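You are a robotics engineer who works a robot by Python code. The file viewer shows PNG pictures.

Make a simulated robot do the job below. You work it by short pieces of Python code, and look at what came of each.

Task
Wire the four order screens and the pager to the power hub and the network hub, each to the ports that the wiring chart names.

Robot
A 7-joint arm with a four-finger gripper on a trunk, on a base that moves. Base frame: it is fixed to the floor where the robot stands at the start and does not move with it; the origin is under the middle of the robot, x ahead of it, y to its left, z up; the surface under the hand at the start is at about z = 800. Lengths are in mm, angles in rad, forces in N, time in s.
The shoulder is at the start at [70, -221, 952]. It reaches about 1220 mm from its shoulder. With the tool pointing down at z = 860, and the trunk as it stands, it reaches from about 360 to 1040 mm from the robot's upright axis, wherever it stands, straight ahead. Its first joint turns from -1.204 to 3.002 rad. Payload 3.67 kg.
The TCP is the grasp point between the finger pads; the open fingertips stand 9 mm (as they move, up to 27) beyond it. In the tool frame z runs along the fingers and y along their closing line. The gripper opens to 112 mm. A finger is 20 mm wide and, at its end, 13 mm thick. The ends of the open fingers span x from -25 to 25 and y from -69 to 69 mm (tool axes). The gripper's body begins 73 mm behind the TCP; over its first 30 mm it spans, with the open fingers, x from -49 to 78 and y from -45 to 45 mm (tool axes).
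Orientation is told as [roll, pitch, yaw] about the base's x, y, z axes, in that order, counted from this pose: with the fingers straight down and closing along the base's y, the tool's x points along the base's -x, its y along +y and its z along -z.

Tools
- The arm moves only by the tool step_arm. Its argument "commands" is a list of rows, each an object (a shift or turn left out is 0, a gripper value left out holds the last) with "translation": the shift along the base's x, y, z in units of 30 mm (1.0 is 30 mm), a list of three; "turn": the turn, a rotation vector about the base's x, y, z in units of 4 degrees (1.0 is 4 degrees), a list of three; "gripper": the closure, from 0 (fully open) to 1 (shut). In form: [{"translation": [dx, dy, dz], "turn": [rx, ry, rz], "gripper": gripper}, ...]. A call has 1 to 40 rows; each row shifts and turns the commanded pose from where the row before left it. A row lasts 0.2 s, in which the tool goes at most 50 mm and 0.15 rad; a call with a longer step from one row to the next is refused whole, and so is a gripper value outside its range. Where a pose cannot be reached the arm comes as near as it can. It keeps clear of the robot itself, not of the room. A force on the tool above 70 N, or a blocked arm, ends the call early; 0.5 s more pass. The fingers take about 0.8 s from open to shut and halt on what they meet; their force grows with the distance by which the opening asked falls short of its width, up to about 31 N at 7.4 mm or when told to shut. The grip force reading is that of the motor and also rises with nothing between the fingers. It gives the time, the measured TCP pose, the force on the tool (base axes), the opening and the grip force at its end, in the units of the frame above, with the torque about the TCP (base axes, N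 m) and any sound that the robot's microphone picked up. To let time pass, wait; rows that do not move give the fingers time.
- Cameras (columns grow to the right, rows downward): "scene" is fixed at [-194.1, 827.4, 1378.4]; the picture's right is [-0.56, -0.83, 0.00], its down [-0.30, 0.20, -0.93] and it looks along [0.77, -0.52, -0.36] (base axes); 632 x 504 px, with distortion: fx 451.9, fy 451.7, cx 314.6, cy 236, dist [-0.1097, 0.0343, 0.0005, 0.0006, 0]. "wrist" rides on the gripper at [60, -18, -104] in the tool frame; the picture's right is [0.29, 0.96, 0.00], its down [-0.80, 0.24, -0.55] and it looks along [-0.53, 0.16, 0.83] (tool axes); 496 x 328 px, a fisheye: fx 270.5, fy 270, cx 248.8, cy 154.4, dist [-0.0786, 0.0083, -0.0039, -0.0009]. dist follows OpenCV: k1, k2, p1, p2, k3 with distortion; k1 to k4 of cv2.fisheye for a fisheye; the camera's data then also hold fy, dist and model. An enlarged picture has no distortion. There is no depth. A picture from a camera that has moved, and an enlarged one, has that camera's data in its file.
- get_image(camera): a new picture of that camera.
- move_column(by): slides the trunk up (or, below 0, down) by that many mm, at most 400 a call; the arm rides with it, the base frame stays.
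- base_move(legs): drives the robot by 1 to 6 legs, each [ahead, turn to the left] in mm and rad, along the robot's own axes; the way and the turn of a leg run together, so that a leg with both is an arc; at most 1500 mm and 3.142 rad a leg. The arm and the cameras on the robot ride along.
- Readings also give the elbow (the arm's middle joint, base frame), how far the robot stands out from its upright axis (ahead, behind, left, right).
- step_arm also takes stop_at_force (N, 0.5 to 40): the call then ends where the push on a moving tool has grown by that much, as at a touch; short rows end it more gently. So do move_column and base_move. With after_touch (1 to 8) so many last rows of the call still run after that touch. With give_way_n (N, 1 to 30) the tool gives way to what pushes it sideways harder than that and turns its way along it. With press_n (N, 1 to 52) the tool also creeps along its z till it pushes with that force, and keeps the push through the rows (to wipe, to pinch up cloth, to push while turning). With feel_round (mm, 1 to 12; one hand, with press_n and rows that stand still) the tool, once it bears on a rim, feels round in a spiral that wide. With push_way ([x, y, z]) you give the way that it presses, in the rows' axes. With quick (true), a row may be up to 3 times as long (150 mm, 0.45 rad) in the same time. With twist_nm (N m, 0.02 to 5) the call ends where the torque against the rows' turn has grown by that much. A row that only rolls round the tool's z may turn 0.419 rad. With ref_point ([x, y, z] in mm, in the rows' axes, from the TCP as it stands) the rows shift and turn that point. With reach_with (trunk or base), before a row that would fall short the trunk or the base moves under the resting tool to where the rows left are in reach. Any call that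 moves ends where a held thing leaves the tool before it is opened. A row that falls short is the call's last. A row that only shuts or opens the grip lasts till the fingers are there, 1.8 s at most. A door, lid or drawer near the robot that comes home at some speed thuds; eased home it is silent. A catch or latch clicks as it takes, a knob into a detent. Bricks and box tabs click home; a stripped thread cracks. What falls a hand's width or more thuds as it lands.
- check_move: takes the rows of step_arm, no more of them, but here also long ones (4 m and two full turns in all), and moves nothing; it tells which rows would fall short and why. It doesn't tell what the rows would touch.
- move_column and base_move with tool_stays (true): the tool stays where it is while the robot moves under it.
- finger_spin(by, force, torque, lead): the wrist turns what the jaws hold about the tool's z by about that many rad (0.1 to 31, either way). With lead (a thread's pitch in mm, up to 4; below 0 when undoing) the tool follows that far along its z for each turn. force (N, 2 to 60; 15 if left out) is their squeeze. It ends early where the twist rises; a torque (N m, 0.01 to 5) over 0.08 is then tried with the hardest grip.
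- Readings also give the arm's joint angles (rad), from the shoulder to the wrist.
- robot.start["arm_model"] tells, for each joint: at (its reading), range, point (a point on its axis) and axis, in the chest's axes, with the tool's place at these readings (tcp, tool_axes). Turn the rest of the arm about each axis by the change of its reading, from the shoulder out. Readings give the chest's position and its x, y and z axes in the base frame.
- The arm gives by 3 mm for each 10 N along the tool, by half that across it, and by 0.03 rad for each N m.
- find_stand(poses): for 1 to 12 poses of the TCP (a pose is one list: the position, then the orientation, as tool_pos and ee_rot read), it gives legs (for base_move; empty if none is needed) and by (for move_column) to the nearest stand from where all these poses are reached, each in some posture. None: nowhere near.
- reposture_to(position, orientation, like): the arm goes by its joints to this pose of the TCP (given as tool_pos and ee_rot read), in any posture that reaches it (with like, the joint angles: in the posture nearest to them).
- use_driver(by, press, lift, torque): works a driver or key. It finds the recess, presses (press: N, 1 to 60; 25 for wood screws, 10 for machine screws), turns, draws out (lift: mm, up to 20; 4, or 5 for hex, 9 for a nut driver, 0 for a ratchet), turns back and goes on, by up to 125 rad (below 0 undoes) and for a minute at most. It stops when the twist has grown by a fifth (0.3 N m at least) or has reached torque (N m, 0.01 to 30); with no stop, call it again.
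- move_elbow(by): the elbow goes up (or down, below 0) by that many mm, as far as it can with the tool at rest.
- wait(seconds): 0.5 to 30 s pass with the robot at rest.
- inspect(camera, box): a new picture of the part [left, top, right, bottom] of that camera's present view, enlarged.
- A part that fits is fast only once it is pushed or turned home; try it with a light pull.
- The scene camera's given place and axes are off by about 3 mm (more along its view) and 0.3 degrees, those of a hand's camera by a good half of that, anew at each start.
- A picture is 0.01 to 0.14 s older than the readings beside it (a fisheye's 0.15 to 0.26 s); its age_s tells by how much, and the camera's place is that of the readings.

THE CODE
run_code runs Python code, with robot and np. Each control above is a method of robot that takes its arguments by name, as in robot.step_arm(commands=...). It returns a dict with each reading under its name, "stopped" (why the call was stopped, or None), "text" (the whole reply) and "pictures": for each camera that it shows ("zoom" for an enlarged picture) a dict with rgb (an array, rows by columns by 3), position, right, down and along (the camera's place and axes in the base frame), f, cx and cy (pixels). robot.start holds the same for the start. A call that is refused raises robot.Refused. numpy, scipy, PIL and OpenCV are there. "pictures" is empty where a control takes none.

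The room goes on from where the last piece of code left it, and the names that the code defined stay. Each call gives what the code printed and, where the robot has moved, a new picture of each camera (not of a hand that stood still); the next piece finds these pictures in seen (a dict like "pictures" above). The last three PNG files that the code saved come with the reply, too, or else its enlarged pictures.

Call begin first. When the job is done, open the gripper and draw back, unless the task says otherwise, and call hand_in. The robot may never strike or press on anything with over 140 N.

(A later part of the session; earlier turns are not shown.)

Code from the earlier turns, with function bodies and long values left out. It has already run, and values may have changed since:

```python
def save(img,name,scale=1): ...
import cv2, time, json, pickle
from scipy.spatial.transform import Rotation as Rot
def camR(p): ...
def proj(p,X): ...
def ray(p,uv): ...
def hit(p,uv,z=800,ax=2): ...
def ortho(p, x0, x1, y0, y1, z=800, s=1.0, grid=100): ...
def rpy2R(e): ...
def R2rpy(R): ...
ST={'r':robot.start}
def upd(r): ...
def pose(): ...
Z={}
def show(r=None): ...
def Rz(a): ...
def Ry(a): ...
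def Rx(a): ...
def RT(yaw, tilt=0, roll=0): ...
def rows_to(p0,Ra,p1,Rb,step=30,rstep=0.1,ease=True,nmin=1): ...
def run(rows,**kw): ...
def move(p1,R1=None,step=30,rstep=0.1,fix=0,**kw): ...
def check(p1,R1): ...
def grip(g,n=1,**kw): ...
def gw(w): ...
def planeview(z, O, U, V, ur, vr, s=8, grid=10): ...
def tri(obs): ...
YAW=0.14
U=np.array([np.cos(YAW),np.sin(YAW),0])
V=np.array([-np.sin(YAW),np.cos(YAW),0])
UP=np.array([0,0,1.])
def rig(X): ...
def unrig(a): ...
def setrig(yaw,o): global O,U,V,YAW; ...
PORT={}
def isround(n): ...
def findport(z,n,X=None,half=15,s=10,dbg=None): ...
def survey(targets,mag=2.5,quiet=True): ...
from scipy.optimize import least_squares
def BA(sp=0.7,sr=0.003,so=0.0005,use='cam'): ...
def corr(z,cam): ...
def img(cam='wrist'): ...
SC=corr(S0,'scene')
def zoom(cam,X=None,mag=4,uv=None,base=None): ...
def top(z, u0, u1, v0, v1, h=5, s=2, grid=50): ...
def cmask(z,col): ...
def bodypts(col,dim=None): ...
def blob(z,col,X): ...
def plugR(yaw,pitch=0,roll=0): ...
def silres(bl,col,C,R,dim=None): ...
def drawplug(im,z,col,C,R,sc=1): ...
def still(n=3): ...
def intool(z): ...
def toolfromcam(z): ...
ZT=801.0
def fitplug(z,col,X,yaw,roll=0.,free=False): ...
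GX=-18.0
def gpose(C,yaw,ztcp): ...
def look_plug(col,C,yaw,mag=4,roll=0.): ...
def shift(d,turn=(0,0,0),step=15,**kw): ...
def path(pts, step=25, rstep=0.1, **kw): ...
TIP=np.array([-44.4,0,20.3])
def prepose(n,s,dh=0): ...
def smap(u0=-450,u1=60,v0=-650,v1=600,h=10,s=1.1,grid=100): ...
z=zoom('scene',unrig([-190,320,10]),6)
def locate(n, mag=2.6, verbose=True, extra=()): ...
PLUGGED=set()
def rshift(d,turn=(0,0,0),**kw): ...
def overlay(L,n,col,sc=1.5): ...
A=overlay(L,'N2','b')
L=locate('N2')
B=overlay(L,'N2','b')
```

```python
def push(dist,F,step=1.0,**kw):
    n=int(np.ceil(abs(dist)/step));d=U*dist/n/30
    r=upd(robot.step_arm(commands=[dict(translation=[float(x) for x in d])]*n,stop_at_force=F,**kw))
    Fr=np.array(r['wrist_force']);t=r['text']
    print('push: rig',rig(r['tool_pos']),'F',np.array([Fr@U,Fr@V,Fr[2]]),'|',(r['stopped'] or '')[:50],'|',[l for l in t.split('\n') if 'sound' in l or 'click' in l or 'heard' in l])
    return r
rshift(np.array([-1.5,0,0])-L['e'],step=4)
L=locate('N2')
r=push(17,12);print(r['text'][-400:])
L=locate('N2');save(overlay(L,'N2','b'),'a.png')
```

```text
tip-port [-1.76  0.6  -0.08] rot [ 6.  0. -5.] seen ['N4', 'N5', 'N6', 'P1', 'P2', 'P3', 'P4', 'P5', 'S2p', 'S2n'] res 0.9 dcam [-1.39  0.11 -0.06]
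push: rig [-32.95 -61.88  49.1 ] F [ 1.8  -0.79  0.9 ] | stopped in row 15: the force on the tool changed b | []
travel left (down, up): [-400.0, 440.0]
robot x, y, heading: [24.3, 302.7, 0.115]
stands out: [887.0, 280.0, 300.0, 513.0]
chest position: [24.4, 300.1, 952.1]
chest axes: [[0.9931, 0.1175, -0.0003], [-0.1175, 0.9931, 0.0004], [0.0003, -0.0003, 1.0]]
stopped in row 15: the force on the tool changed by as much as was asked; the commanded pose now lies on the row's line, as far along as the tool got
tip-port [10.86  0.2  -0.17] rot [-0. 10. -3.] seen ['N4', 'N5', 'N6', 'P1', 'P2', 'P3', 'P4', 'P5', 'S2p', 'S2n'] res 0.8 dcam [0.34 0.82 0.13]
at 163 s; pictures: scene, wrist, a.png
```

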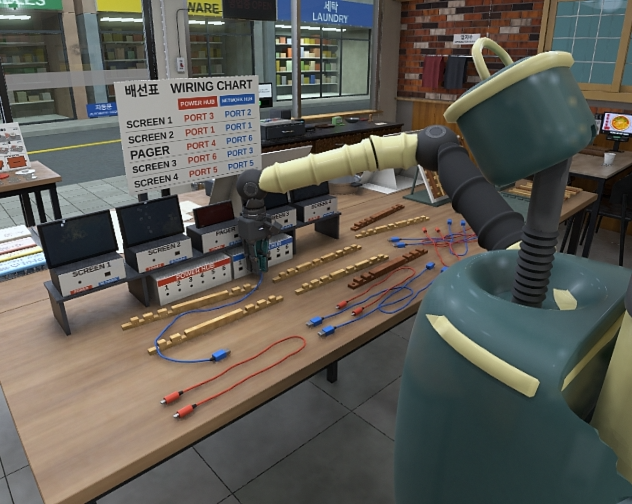

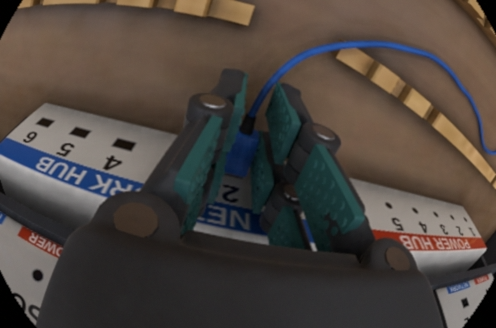

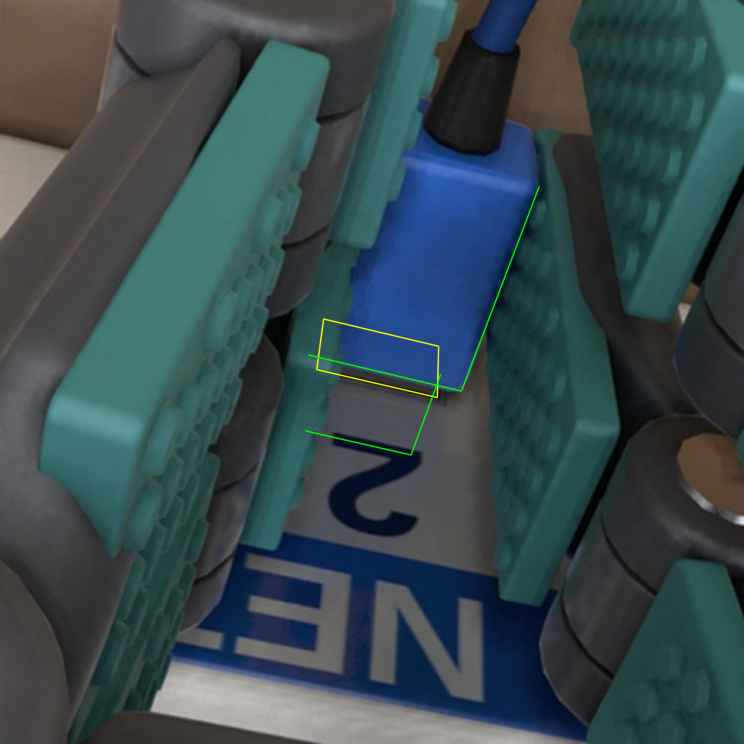

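```python
r=push(8,22,step=0.5);print(r['text'][:200]);print([k for k in r if k not in robot.start])
L=locate('N2');save(overlay(L,'N2','b'),'a.png')
```

```text
push: rig [-29.75 -61.47  48.2 ] F [-13.64  -5.66  -1.7 ] |  | ['heard: snap']
time: 166.3
tool_pos: [854.3, 323.2, 848.2]
ee_rot: [-0.004, 0.013, 0.153]
wrist_force: [-12.6, -7.7, -1.7]
torque: [-0.2, 0.29, -0.2]
gripper_width: 15.7
finger_force: 30.6
joint angles: [2.089, 0.43
["joints allow a turn about the tool's z of", 'heard']
tip-port [13.3   0.26 -0.11] rot [-5. 11. -2.] seen ['N4', 'N5', 'N6', 'P1', 'P2', 'P3', 'P4', 'P5', 'S2p', 'S2n'] res 0.9 dcam [0.16 1.43 0.61]
at 166 s; pictures: scene, wrist, a.png
```

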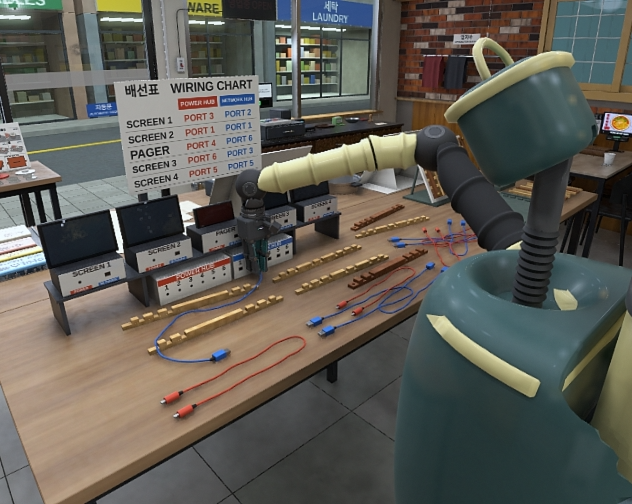

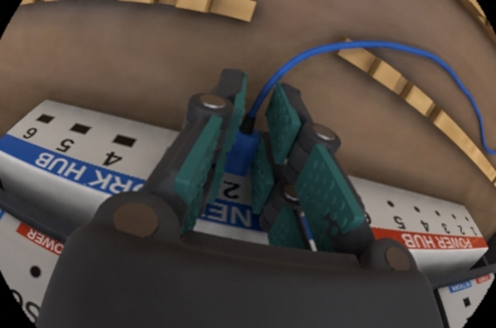

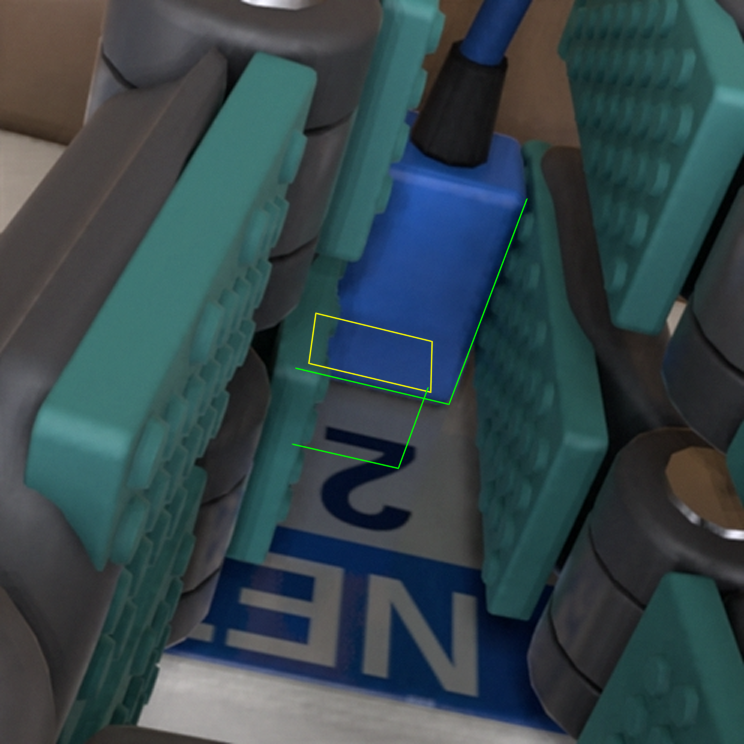

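```python
def force():
    r=upd(robot.wait(seconds=0.5));F=np.array(r['wrist_force']);return np.array([F@U,F@V,F[2]])
for i in range(4):
    rshift([-1.5,0.3 if i<2 else 0,0],step=1);F=force();print(F,rig(pose()[0]))
    if F[0]>2.5: break
L=locate('N2')
rshift([0.8,0,0]);print(force())
grip(gw(23),3);show()
rshift([-2,0,25],step=6);rshift([-25,0,60]);show()
PLUGGED.add('N2')
z=zoom('scene',PORT['N2'],8);save(z['rgb'],'a.png')
```

```text
[-9.65 -5.38  0.2 ] [-29.75 -61.47  48.  ]
[-8.55 -6.15 -0.9 ] [-29.75 -61.47  48.1 ]
[-4.98 -4.69 -1.7 ] [-29.85 -61.46  47.9 ]
[ 1.13 -5.74 -1.1 ] [-29.95 -61.44  47.8 ]
tip-port [13.3   0.24 -0.06] rot [-4.  2. -5.] seen ['N4', 'N5', 'N6', 'P1', 'P2', 'P3', 'P4', 'P5', 'S2p', 'S2n'] res 0.9 dcam [1.15 1.85 0.22]
[ 1.36 -5.58 -0.6 ]
t 175.5 p [852.8, 322.3, 848.6] rpy [-0.003, 0.003, 0.152] F [0.6, 0.5, -0.6] T [0.01, 0.0, -0.04] w 23.1 ff 0.0 stop None
t 179.3 p [827.0, 319.3, 935.9] rpy [-0.003, 0.003, 0.152] F [0.2, 0.2, 0.0] T [0.01, -0.02, 0.01] w 23.1 ff 0.1 stop None
at 179 s; pictures: scene, wrist, a.png
```

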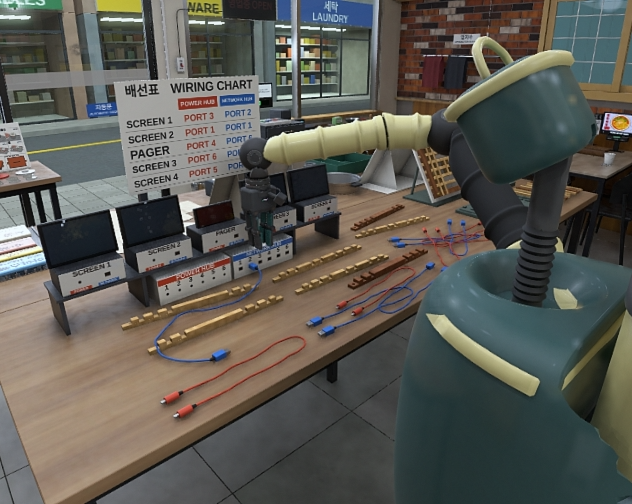

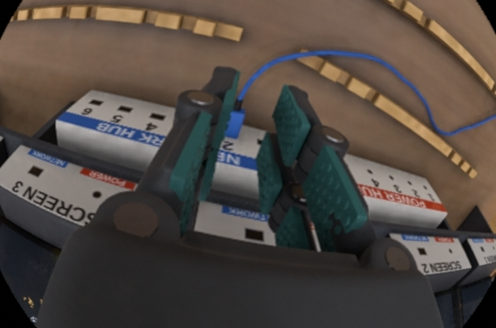

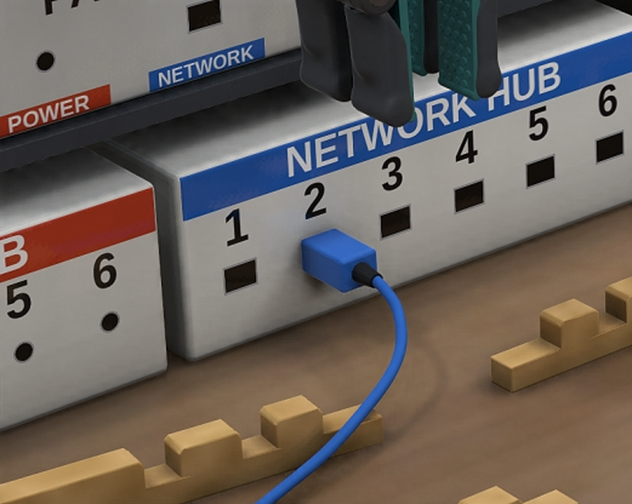

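```python
RPIN=11.0
def cmask(z,col):
    a=z['rgb'].astype(float)+4;r,g,b=a[...,0],a[...,1],a[...,2]
    if col=='b': return ((b>1.4*r)&(b>1.2*g)&(b>30)).astype(np.uint8)
    return ((r>1.85*g)&(r>1.85*b)&(r>45)).astype(np.uint8)
DIM={'b':[25.6,15.8,12.0],'r':[25.6,12.3,12.3]}
def turnpath(p1,yaw1,tilt=0):
    # like move, but turns through the yaw given (no wrap-around)
    p0,Ra=pose();y0=CURYAW();n=max(1,int(np.ceil(abs(yaw1-y0)/2.5)))
    return [(p0+(np.array(p1)-p0)*(i+1)/n,RT(y0+(yaw1-y0)*(i+1)/n,tilt)) for i in range(n)]
def CURYAW():
    R=pose()[1];y=np.arctan2(-R[0,1],R[1,1]);j7=ST['r']['joint angles'][6]
    y0=0.155+(1.0-j7)
    return y+2*np.pi*np.round((y0-y)/(2*np.pi))
def smooth(pts,step=25,rstep=0.12,**kw):
    p0,Ra=pose();rows=[]
    for p1,R1 in pts:
        R1=Ra if R1 is None else R1
        rows+=rows_to(p0,Ra,p1,R1,step,rstep);p0,Ra=np.array(p1,float),R1
    r=run(rows,**kw)
    e=np.linalg.norm(pose()[0]-p0);a=Rot.from_matrix(pose()[1]@Ra.T).magnitude()
    if e>8 or a>0.03: print('OFF TARGET',pose()[0]-p0,a,r['text'][-300:])
    return r
def hover(col,uv,yaw,h=90,op=32):
    C=unrig([uv[0],uv[1],7.1])
    smooth(turnpath(gpose(C,yaw,max(800+h,pose()[0][2])),yaw)+[(gpose(C,yaw,800+h),None)],step=30)
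    if abs(ST['r']['gripper_width']-op)>2: grip(gw(op))
    f=look_plug(col,C,yaw);return f
def lower(col,f,h=50,gx=None):
    p,R=pose();d=R@np.array([f['rel'][0]-GX,f['rel'][1],0]);d[2]=0
    pt=p+d;dy=f['dyaw']
    # turn about the plug's centre
    Cc=pt+R@np.array([GX,0,0]);pt=Cc-Rz(dy)@R@np.array([GX,0,0]);pt[2]=800+h
    move(pt,RT(CURYAW()+dy))
    return look_plug(col,f['C'],f['yaw'],roll=f['roll'])
def inhand(col,zc=20.3,plot=True):
    global TIP
    p,R=pose();z=zoom('wrist',p+R@[-24,0,20],4);q=intool(z)
    m=cmask(z,col);m=cv2.morphologyEx(m,cv2.MORPH_OPEN,np.ones((5,5),np.uint8))
    nl,lab,st,cen=cv2.connectedComponentsWithStats(m);u=proj(q,[-18,1,zc-6])[0].astype(int);i=lab[u[1],u[0]]
    if i==0: print('NO PLUG SEEN');return dict(im=z['rgb'],ok=False)
    ys,xs=np.nonzero(lab==i);X=hit(q,np.c_[xs,ys],zc-6.1)
    k=(np.abs(X[:,1]-(1 if col=='b' else 0))<(3 if col=='b' else 1.5))
    xf=np.percentile(X[k,0],0.2)-0.15
    k2=(X[:,0]>xf+3)&(X[:,0]<xf+9);ye=np.percentile(X[k2,1],99.8)
    TIP=np.array([xf-(13.5 if col=='b' else RPIN),0,zc])
    print('in hand: front x %.1f, right edge y %.1f, width %.1f'%(xf,ye,ST['r']['gripper_width']),'TIP',TIP)
    Lx=dict(z=q,q=q,pt=np.zeros(3),Rt=np.eye(3))
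    return dict(im=overlay(Lx,'N1',col,1.0),ok=True,xf=xf)
def grasp(col,f,lift=30):
    p,R=pose();d=R@np.array([f['rel'][0]-GX,f['rel'][1],0]);dy=f['dyaw']
    d=d+R@np.array([GX,0,0])-Rz(dy)@R@np.array([GX,0,0]);d[2]=834-p[2]
    shift(d,(0,0,dy))
    r=upd(robot.step_arm(commands=[dict(translation=[0,0,-0.8/30])]*13,stop_at_force=2.5))
    zt=pose()[0][2];print('touch' if r['stopped'] else 'NO TOUCH',zt)
    if zt>830.2: print('too high, not closing');return None
    grip(1,1);still(1);show()
    shift([0,0,lift]);return inhand(col)
smooth([(unrig([-200,100,170]),None)])
f=hover('b',(-286,222),YAW-1.4);ims=[f['im']]
f=lower('b',f);ims.append(f['im']);save(np.hstack(ims),'a.png')
```

```text
plug [-282.19  219.69    7.1 ] yaw -1.518 rms 0.25 rel [-21.68   4.6   82.11] dyaw -0.124 | free h 4.1 pitch 0.00 roll 0.01 rms 0.12
plug [-284.14  221.3     7.1 ] yaw -1.516 rms 0.35 rel [-18.93   0.97  40.87] dyaw 0.003 | free h 3.3 pitch 0.03 roll -0.01 rms 0.13
at 189 s; pictures: scene, wrist, a.png
```

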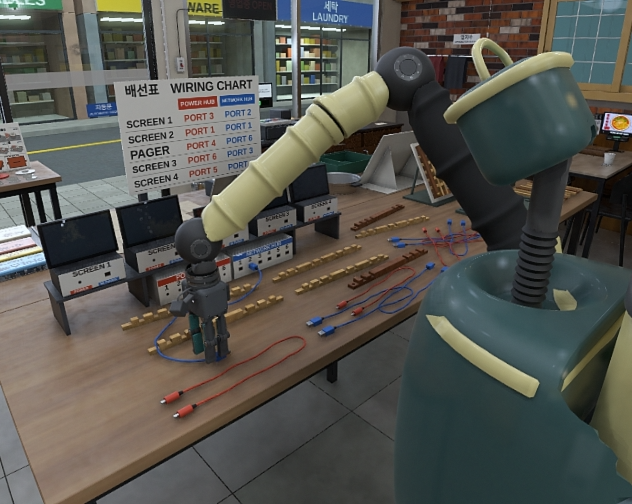

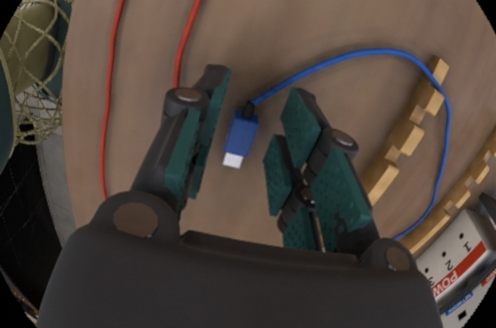

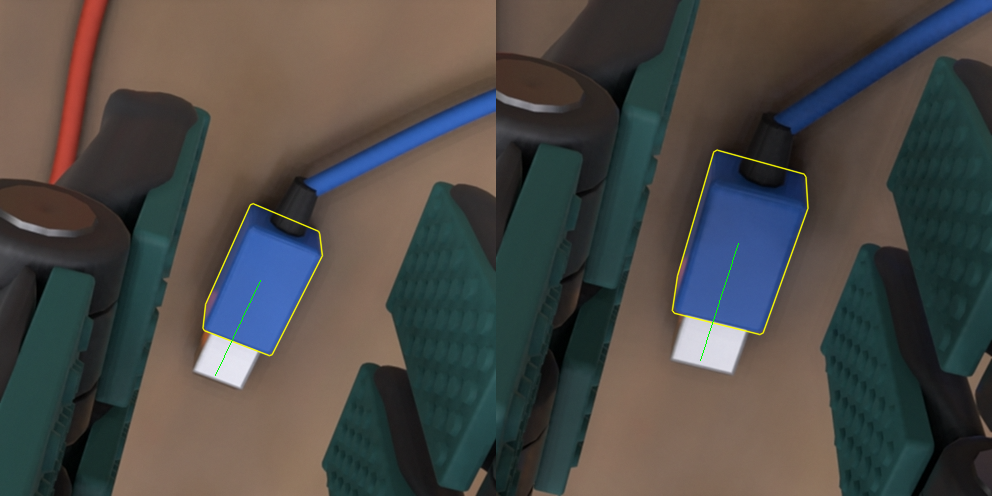

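```python
grip(gw(52));h=grasp('b',f);save(h['im'],'a.png')
```

```text
touch 825.8
t 194.4 p [557.8, 578.9, 826.9] rpy [0.001, -0.001, -1.363] F [0.6, -1.3, 1.9] T [-0.08, -0.07, 0.01] w 16.3 ff 30.8 stop None
in hand: front x -30.1, right edge y 8.2, width 16.3 TIP [-43.57   0.    20.3 ]
at 196 s; pictures: scene, wrist, a.png
```

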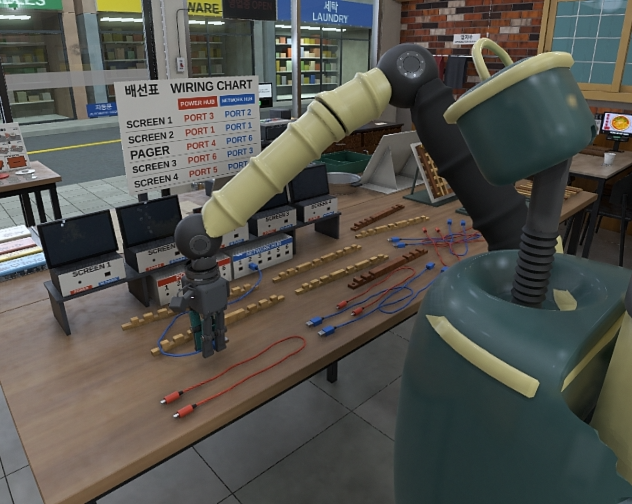

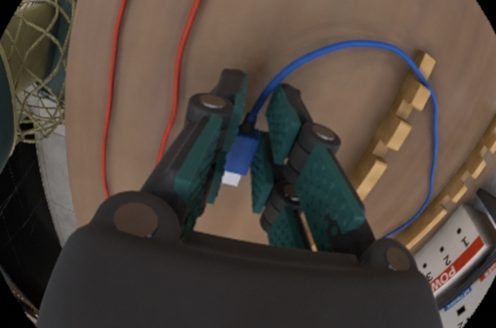

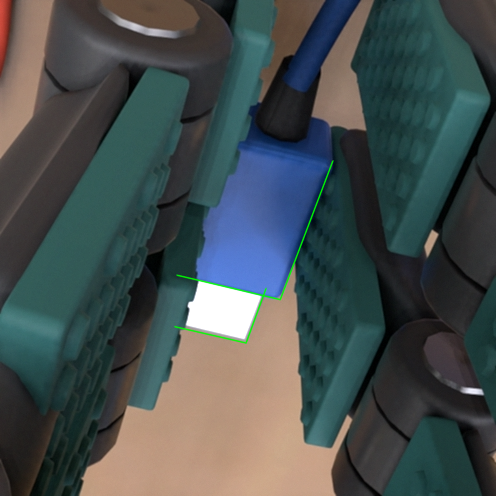

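```python
smooth([(unrig([-230,300,140]),None),(unrig([-200,310,290]),None)],step=20)
z=zoom('scene',unrig([-150,200,100]),2.5);save(z['rgb'],'a.png')
```

```text
at 200 s; pictures: scene, wrist, a.png
```

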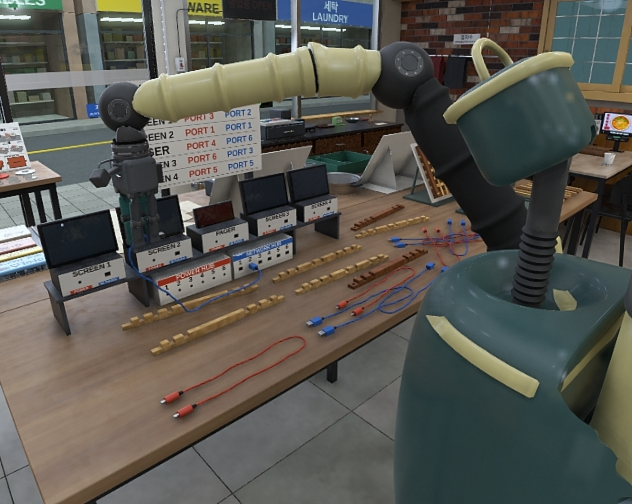

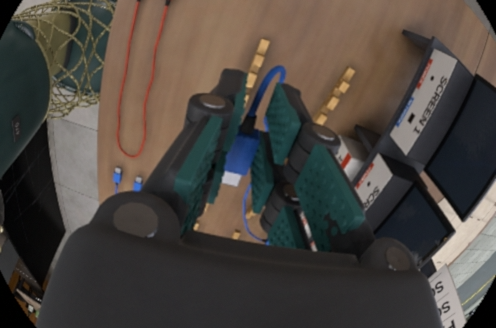

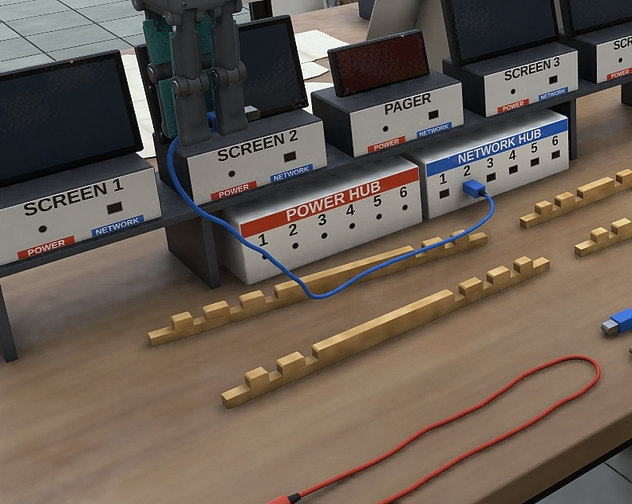

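```python
def approach(n,col,s=10):
    L=locate(n)
    for i in range(3):
        d=np.array([-s,0,0])-L['e']
        if i>0 and abs(d[1])<0.5 and abs(d[2])<0.6 and abs(d[0])<1.5: break
        rv=-L['rv'] if np.linalg.norm(L['rv'])>0.012 else np.zeros(3)
        dd=d[0]*U+d[1]*V+d[2]*UP-np.cross(rv,RT(YAW)@TIP)
        shift(dd,rv,step=6);L=locate(n)
    return L
smooth(turnpath(unrig([-170,328,280]),YAW)+[(prepose('S1n',60,20),None),(prepose('S1n',18,0),None)],step=20)
L=approach('S1n','b',4);save(overlay(L,'S1n','b',1),'a.png')
```

```text
tip-port [-19.6   -0.22  -0.42] rot [-5.  4.  2.] seen ['S1n', 'P1', 'P2', 'P3', 'P4', 'P5', 'P6', 'S2p', 'S2n'] res 2.2 dcam [0.9  0.85 0.32]
tip-port [-4.19  1.29  1.44] rot [-5.  2.  2.] seen ['P1', 'P2', 'P3', 'P4', 'P5', 'P6', 'S2p', 'S2n'] res 0.4 dcam [-0.02  0.64  0.27]
tip-port [-3.54  0.86  0.76] rot [-5.  1.  2.] seen ['P1', 'P2', 'P3', 'P4', 'P5', 'P6', 'S2p', 'S2n'] res 0.3 dcam [0.37 0.94 1.51]
tip-port [-3.44 -0.07  0.09] rot [-4.  1.  2.] seen ['P1', 'P2', 'P3', 'P4', 'P5', 'P6', 'S2p', 'S2n'] res 0.4 dcam [ 0.6  -0.18  0.72]
at 210 s; pictures: scene, wrist, a.png
```

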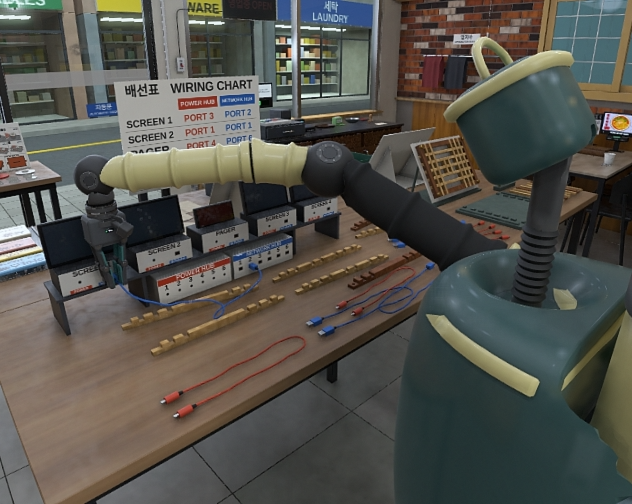

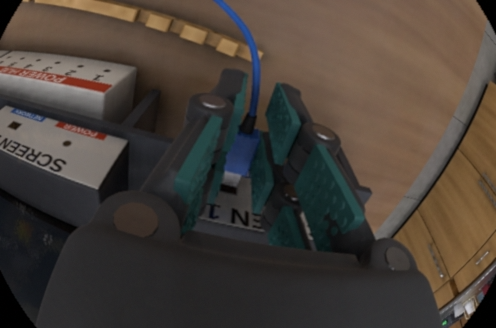

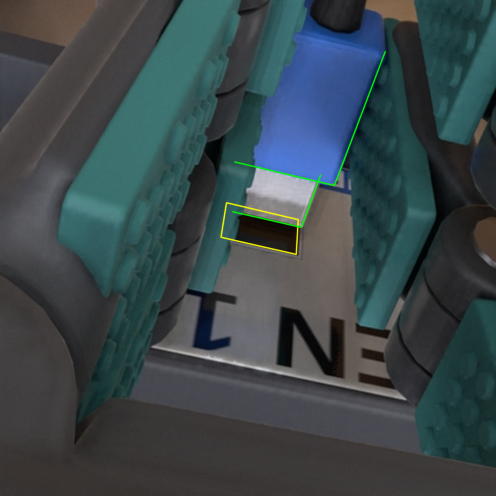

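```python
def seat(n,col,L):
    full=13.4 if col=='b' else RPIN
    r=push(-L['e'][0]+5,6);snap='heard' in r
    L=locate(n)
    if L['e'][0]<2.8: print('NOT ENTERED');return L,False
    for i in range(3):
        if snap: break
        r=push(full-L['e'][0]+3.0,22,step=0.6 if full-L['e'][0]>4 else 0.4);snap='heard' in r and ('snap' in str(r['heard']) or 'click' in str(r['heard']))
        L=locate(n)
    return L,snap
def release(n,col,pull=3.5):
    L0=locate(n,verbose=False)
    for i in range(8):
        F=force()
        if F[0]>pull: break
        rshift([-float(np.clip((pull+1.5-F[0])*0.22,1.0,3)),0,0],step=1)
    L=locate(n,verbose=False);print('pull test F',F,'depth before/after %.1f %.1f'%(L0['e'][0],L['e'][0]))
    if L['e'][0]<L0['e'][0]-1.0: print('CAME OUT');return False
    rshift([1.0,0,0],step=1)
    grip(gw(ST['r']['gripper_width']+7),2)
    rshift([-2,0,22],step=8);rshift([-35,0,50])
    PLUGGED.add(n);return True
L,ok=seat('S1n','b',L);save(overlay(L,'S1n','b',1),'a.png')
if ok: release('S1n','b');z=zoom('scene',PORT['S1n'],8);save(z['rgb'],'b.png')
```

```text
push: rig [-21.16 325.14 141.9 ] F [-0.31  1.87  1.2 ] | stopped in row 8: the force on the tool changed by | []
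tip-port [ 2.   -0.74  0.13] rot [-3. -0.  5.] seen ['P1', 'P2', 'P3', 'P4', 'P5', 'P6', 'S2p', 'S2n'] res 0.5 dcam [-0.17  0.51  0.58]
NOT ENTERED
at 212 s; pictures: scene, wrist, a.png
```

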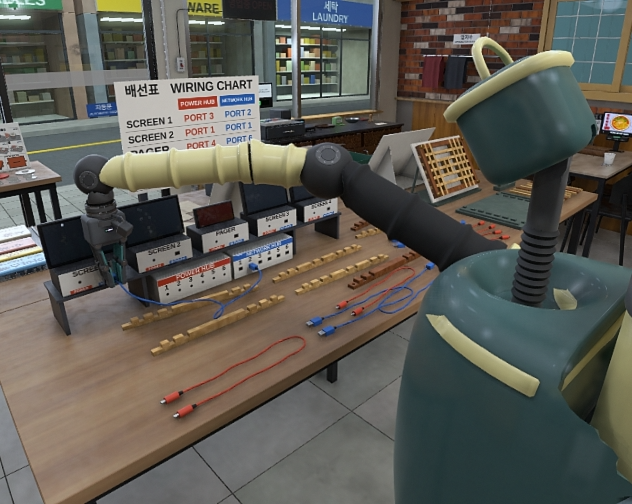

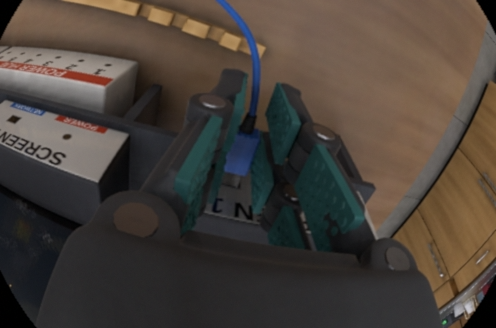

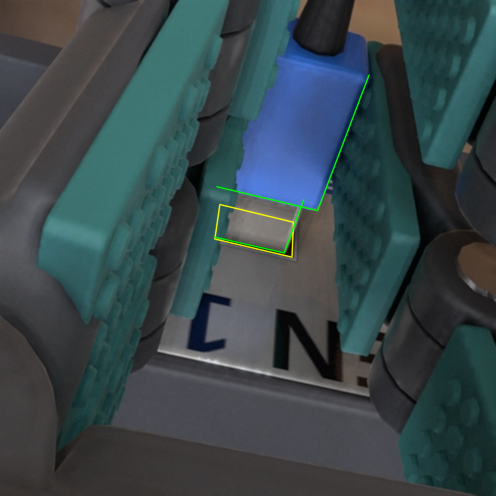

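```python
def seat(n,col,L,tries=4):
    full=13.4 if col=='b' else RPIN
    snap=False
    for i in range(tries):
        if L['e'][0]>2.8: break
        if i>0 or L['e'][0]>-0.5:
            if L['e'][0]<0.8: rshift([-1.5,0,0],step=2)
            rshift([0,-L['e'][1]*1.2,-L['e'][2]*1.2],step=2)
        r=push(-L['e'][0]+7,7,step=0.8);snap=snap or 'snap' in str(r.get('heard'))
        L=locate(n)
    if L['e'][0]<2.8: print('NOT ENTERED');return L,False
    for i in range(3):
        if snap: break
        r=push(full-L['e'][0]+3.5,22,step=0.6 if full-L['e'][0]>4 else 0.4);snap='snap' in str(r.get('heard')) or 'click' in str(r.get('heard'))
        L=locate(n)
    return L,snap
L,ok=seat('S1n','b',L);save(overlay(L,'S1n','b',1),'a.png')
if ok: release('S1n','b');z=zoom('scene',PORT['S1n'],8);save(z['rgb'],'b.png')
```

```text
push: rig [-21.55 326.51 141.  ] F [-0.89  1.45  0.4 ] | stopped in row 1: the force on the tool changed by | []
tip-port [ 2.18 -0.59 -0.28] rot [-4. -0.  2.] seen ['P1', 'P2', 'P3', 'P4', 'P5', 'P6', 'S2p', 'S2n'] res 0.4 dcam [-0.29  1.15  0.02]
push: rig [-17.13 327.64 141.7 ] F [-2.43 -3.26  0.4 ] |  | []
tip-port [ 6.35  0.28 -0.38] rot [-5.  0. -1.] seen ['P1', 'P2', 'P3', 'P4', 'S2p', 'S2n'] res 0.6 dcam [-0.3   0.41  0.49]
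push: rig [-10.21 326.56 141.5 ] F [-13.3   -3.49   0.7 ] |  | ['heard: snap']
tip-port [13.76  0.27 -0.31] rot [-7.  5.  2.] seen ['P1', 'P2', 'S2p', 'S2n', 'P4'] res 0.6 dcam [ 0.32 -0.85 -0.73]
pull test F [ 5.21 -1.02  1.2 ] depth before/after 13.8 13.7
at 229 s; pictures: scene, wrist, a.png, b.png
```

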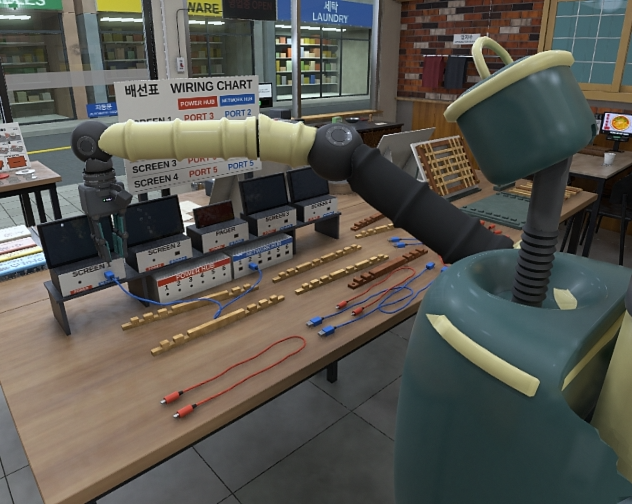

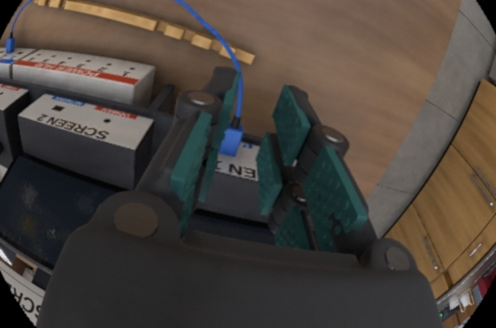

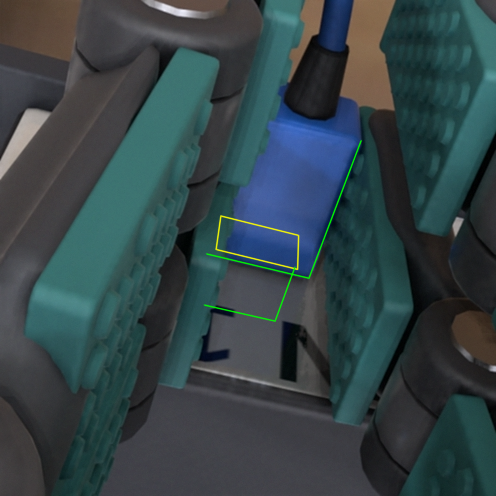

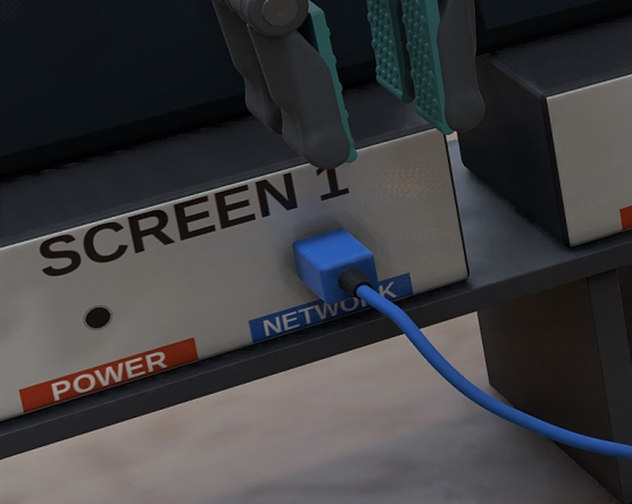

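```python
smooth(turnpath(unrig([-190,230,220]),YAW-np.pi/2));grip(0)
w=img();zs=[zoom('wrist',unrig([u,v,5]),3,base=w) for u,v in [(-150,300),(-150,150),(-150,0)]]
A=top(zs,-230,10,-100,420,18,2.2,50)
save(A,'a.png')
# slat height: front face in the scene camera
z=zoom('scene',unrig([-180,290,10]),8);save(z['rgb'],'b.png');Z['sl']=z
```

```text
at 234 s; pictures: scene, wrist, a.png, b.png
```

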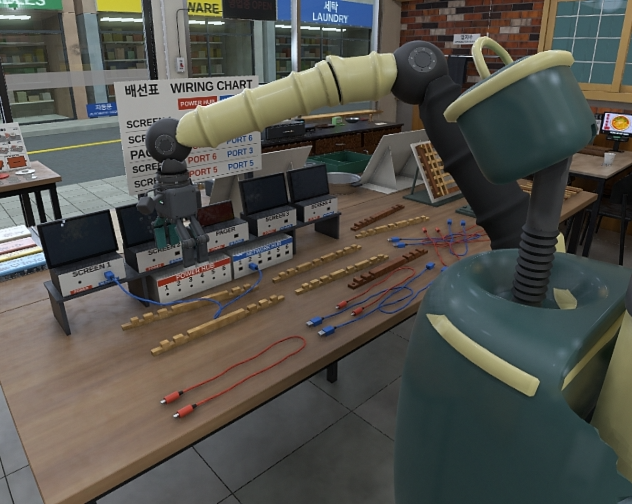

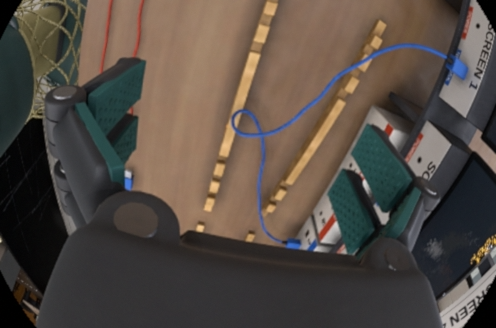

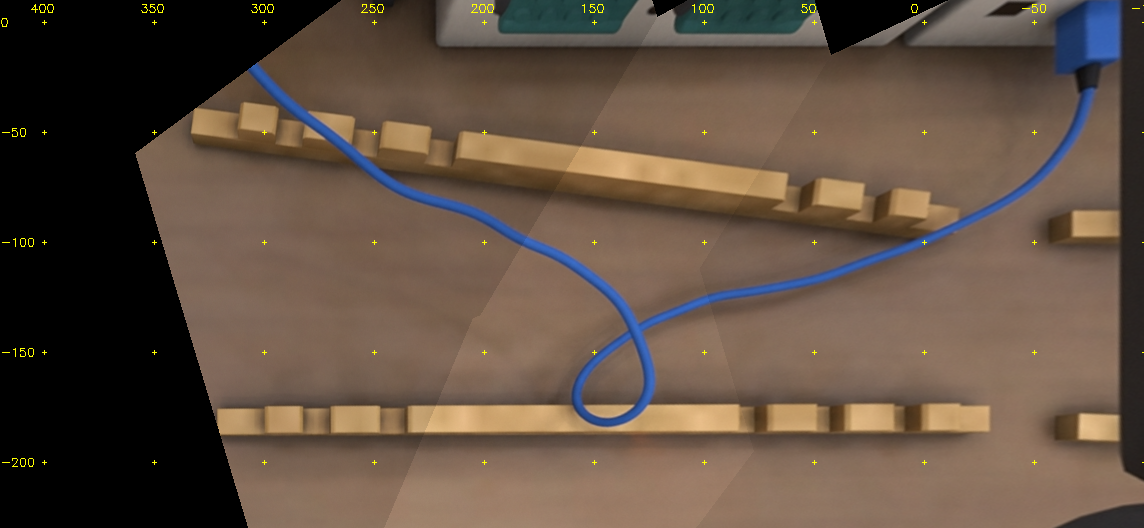

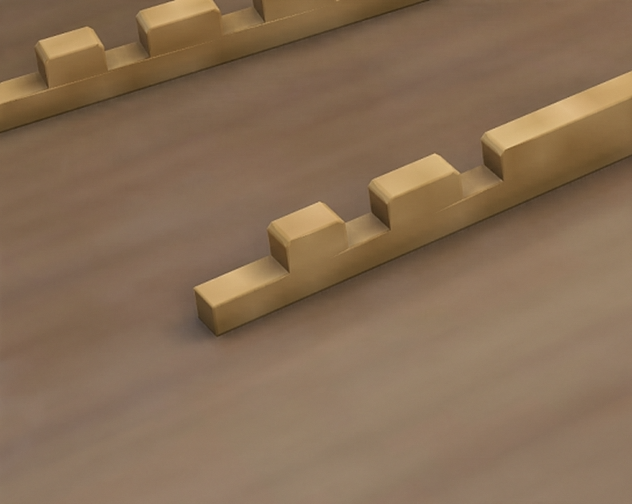

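```python
z=Z['sl'];B=hit(z,(217,335),ZT)[0];print(rig(B))
def hitplane(z,uv,X0,nrm):
    d=ray(z,uv);o=z['position'];t=((X0-o)@nrm)/(d@nrm);return o+d*t[:,None]
print(rig(hitplane(z,[(212,307),(507,148),(345,222)],B,U)))
yw=YAW-np.pi/2
grip(gw(34));smooth([(unrig([-180,208,75]),RT(yw))])
z=zoom('wrist',unrig([-180,200,15]),3.5);A=top(z,-215,-145,140,260,19,5,10)
pt,Rt=toolfromcam(z);print(rig(pt))
save(A,'a.png')
```

```text
[-186.25  323.61    1.  ]
[[-186.25  323.76   10.24]
 [-186.25  234.41   20.78]
 [-186.25  284.16   19.01]]
[-182.93  206.71   74.89]
at 237 s; pictures: scene, wrist, a.png
```

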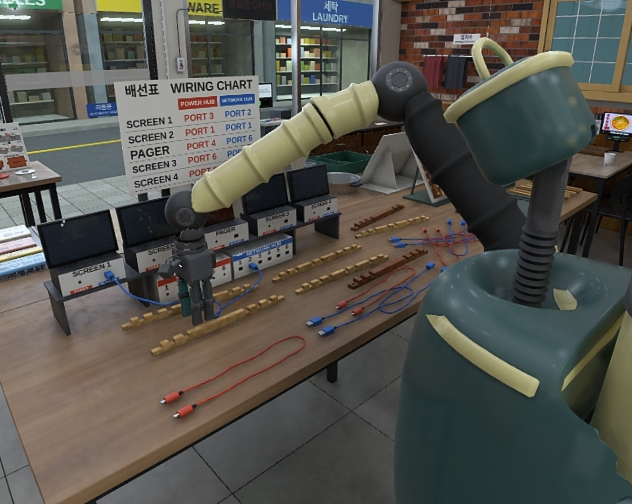

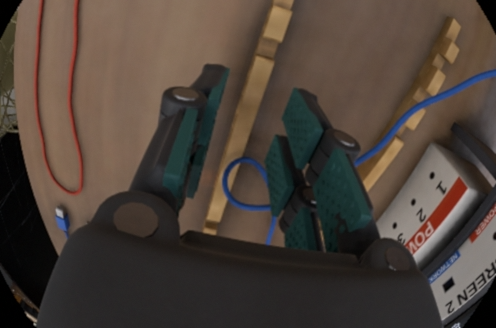

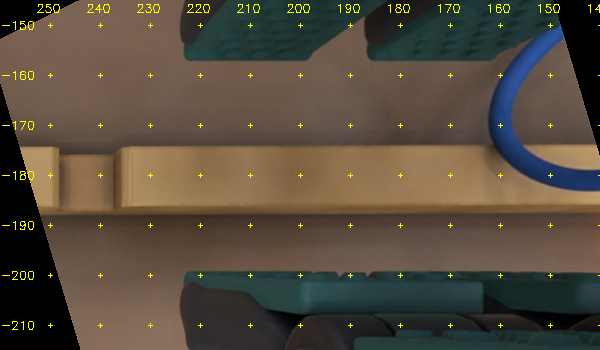

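```python
rshift([2.3,0,-41],step=12);grip(1);show()
rshift([0,0,1.0],step=1)
rshift([-5,52,0],(0,0,0.03),step=8);rshift([0,0,-1.0],step=1);show()
grip(gw(30));rshift([0,0,90])
smooth(turnpath(unrig([-330,100,260]),YAW))
A=smap(-300,20,-100,450,10,1.3,50);B=top(SC,-300,20,-100,450,10,1.3,50)
save(np.vstack([A,B]),'a.png')
```

```text
t 239.6 p [666.3, 568.2, 835.3] rpy [0.0, 0.002, -1.417] F [-0.6, 1.3, 0.2] T [-0.05, -0.01, -0.05] w 12.2 ff 30.9 stop None
t 243.1 p [652.1, 618.7, 835.7] rpy [-0.003, 0.001, -1.383] F [0.5, -0.1, 0.2] T [0.07, 0.03, -0.01] w 12.2 ff 30.6 stop None
at 249 s; pictures: scene, wrist, a.png
```

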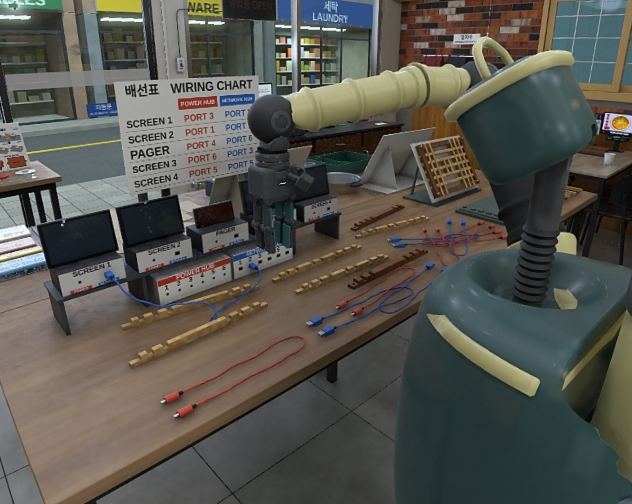

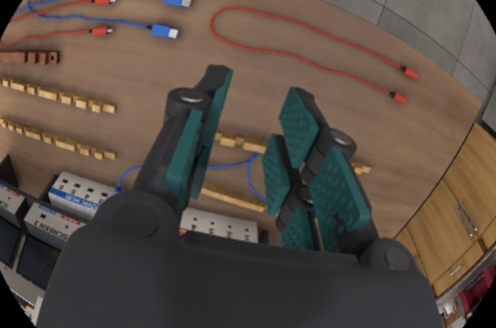

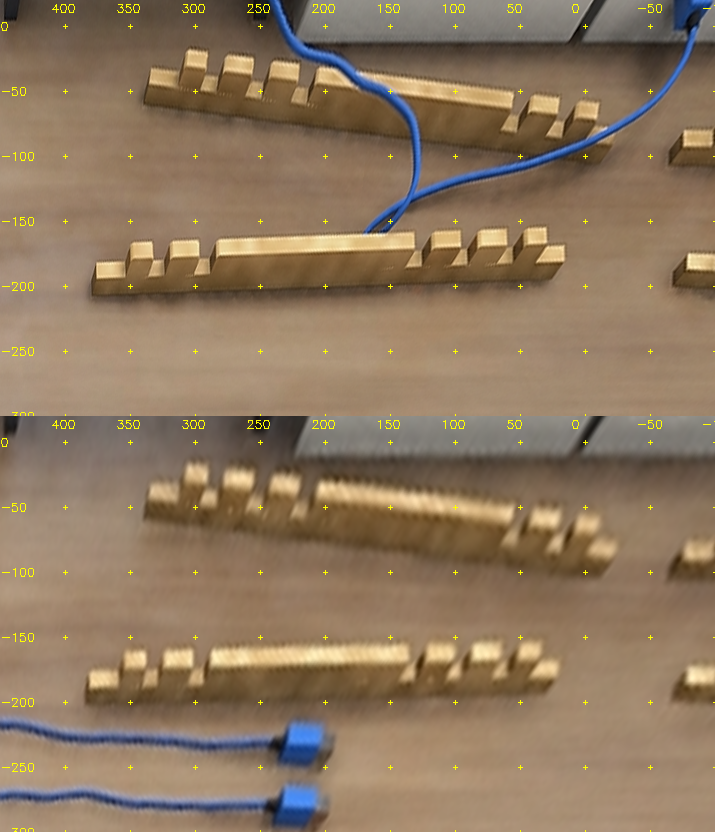

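```python
f=hover('r',(-338.5,357),YAW+1.58,op=28);ims=[f['im']]
f=lower('r',f);ims.append(f['im'])
h=grasp('r',f);ims.append(h['im']);save(np.hstack(ims),'a.png')
p,R=pose();z=zoom('scene',p-[0,0,20],8)
A=planeview(z,p,R[:,0],R[:,2],(-55,40),(-10,40),8,5);save(A,'b.png')
```

```text
plug [-337.39  357.98    7.1 ] yaw 1.599 rms 0.24 rel [-17.16  -2.32  83.19] dyaw 0.021 | free h 7.3 pitch 0.11 roll 0.00 rms 0.18
plug [-337.52  356.8     7.1 ] yaw 1.607 rms 0.50 rel [-16.62  -1.59  41.6 ] dyaw 0.003 | free h -0.6 pitch 0.19 roll -0.00 rms 0.25
touch 827.6
t 261.4 p [492.3, 669.1, 827.4] rpy [0.001, -0.002, 1.76] F [0.2, -0.4, 0.1] T [-0.05, 0.03, 0.01] w 13.2 ff 30.6 stop None
NO PLUG SEEN
at 263 s; pictures: scene, wrist, a.png, b.png
```

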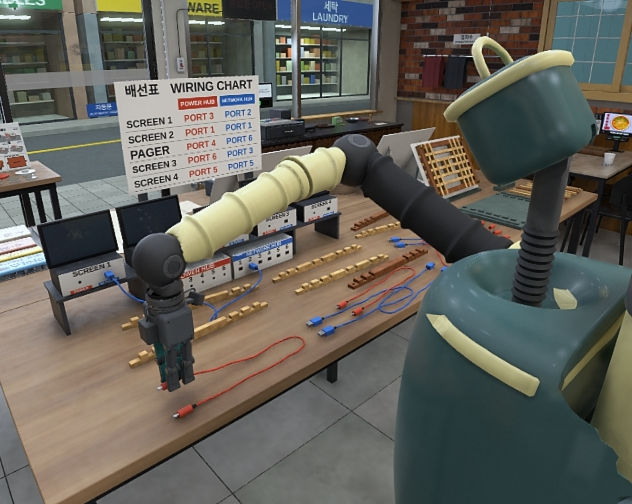

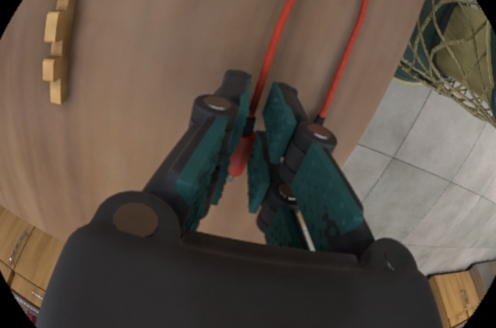

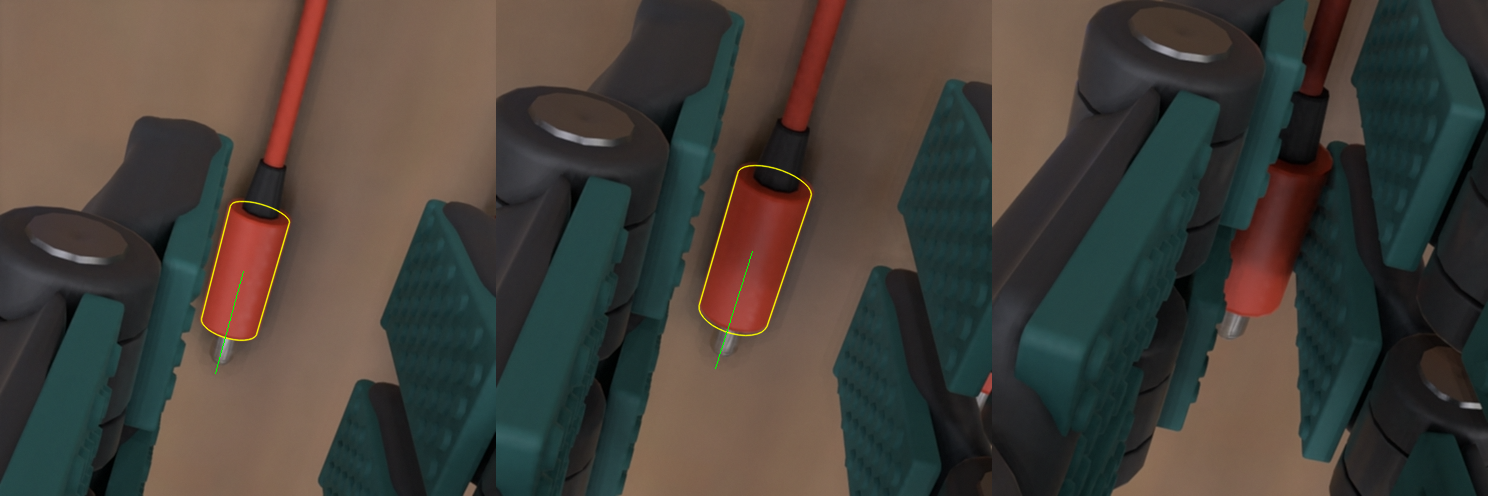

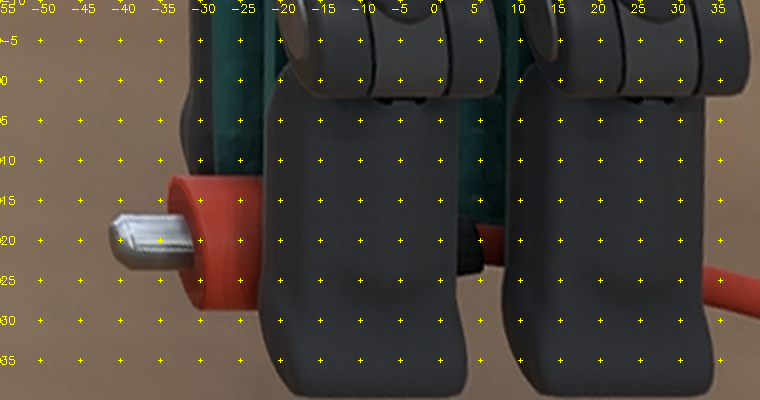

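```python
RPIN=9.7;DIM['r']=[25.8,12.8,12.8]
def cmask(z,col):
    a=z['rgb'].astype(float)+3;r,g,b=a[...,0],a[...,1],a[...,2]
    if col=='b': return ((b>1.4*r)&(b>1.2*g)&(b>28)).astype(np.uint8)
    return ((r>1.62*g)&(r>1.62*b)&(r>28)).astype(np.uint8)
def inhand(col,zc=20.2,plot=True):
    global TIP
    p,R=pose();z=zoom('wrist',p+R@[-24,0,20],4);q=intool(z)
    m=cmask(z,col);m=cv2.morphologyEx(m,cv2.MORPH_OPEN,np.ones((5,5),np.uint8))
    nl,lab,st,cen=cv2.connectedComponentsWithStats(m)
    u=proj(q,[[x,y,zc-6] for x in range(-27,-12,2) for y in (0,2,4)]).astype(int);c=np.bincount(lab[u[:,1],u[:,0]],minlength=2);c[0]=0;i=c.argmax()
    if i==0: print('NO PLUG SEEN');return dict(im=z['rgb'],ok=False)
    ys,xs=np.nonzero(lab==i);X=hit(q,np.c_[xs,ys],zc-(6.1 if col=='b' else 6.4))
    k=(np.abs(X[:,1]-(1 if col=='b' else 0))<(3 if col=='b' else 1.5))
    xf=np.percentile(X[k,0],0.2)-0.15
    k2=(X[:,0]>xf+3)&(X[:,0]<xf+9);ye=np.percentile(X[k2,1],99.8)
    TIP=np.array([xf-(13.5 if col=='b' else RPIN),0,zc])
    print('in hand: front x %.1f, right edge y %.1f, width %.1f'%(xf,ye,ST['r']['gripper_width']),'TIP',TIP)
    Lx=dict(z=q,q=q,pt=np.zeros(3),Rt=np.eye(3))
    return dict(im=overlay(Lx,'N1',col,1.0),ok=True,xf=xf)
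h=inhand('r');save(h['im'],'a.png')
smooth([(unrig([-320,230,250]),None)]+[(unrig([-200,150,340]),RT(YAW+0.6)),(unrig([-90,129,340]),RT(YAW))],step=22)
```

```text
in hand: front x -31.8, right edge y 5.5, width 12.6 TIP [-41.5   0.   20.2]
at 271 s; pictures: scene, wrist, a.png
```

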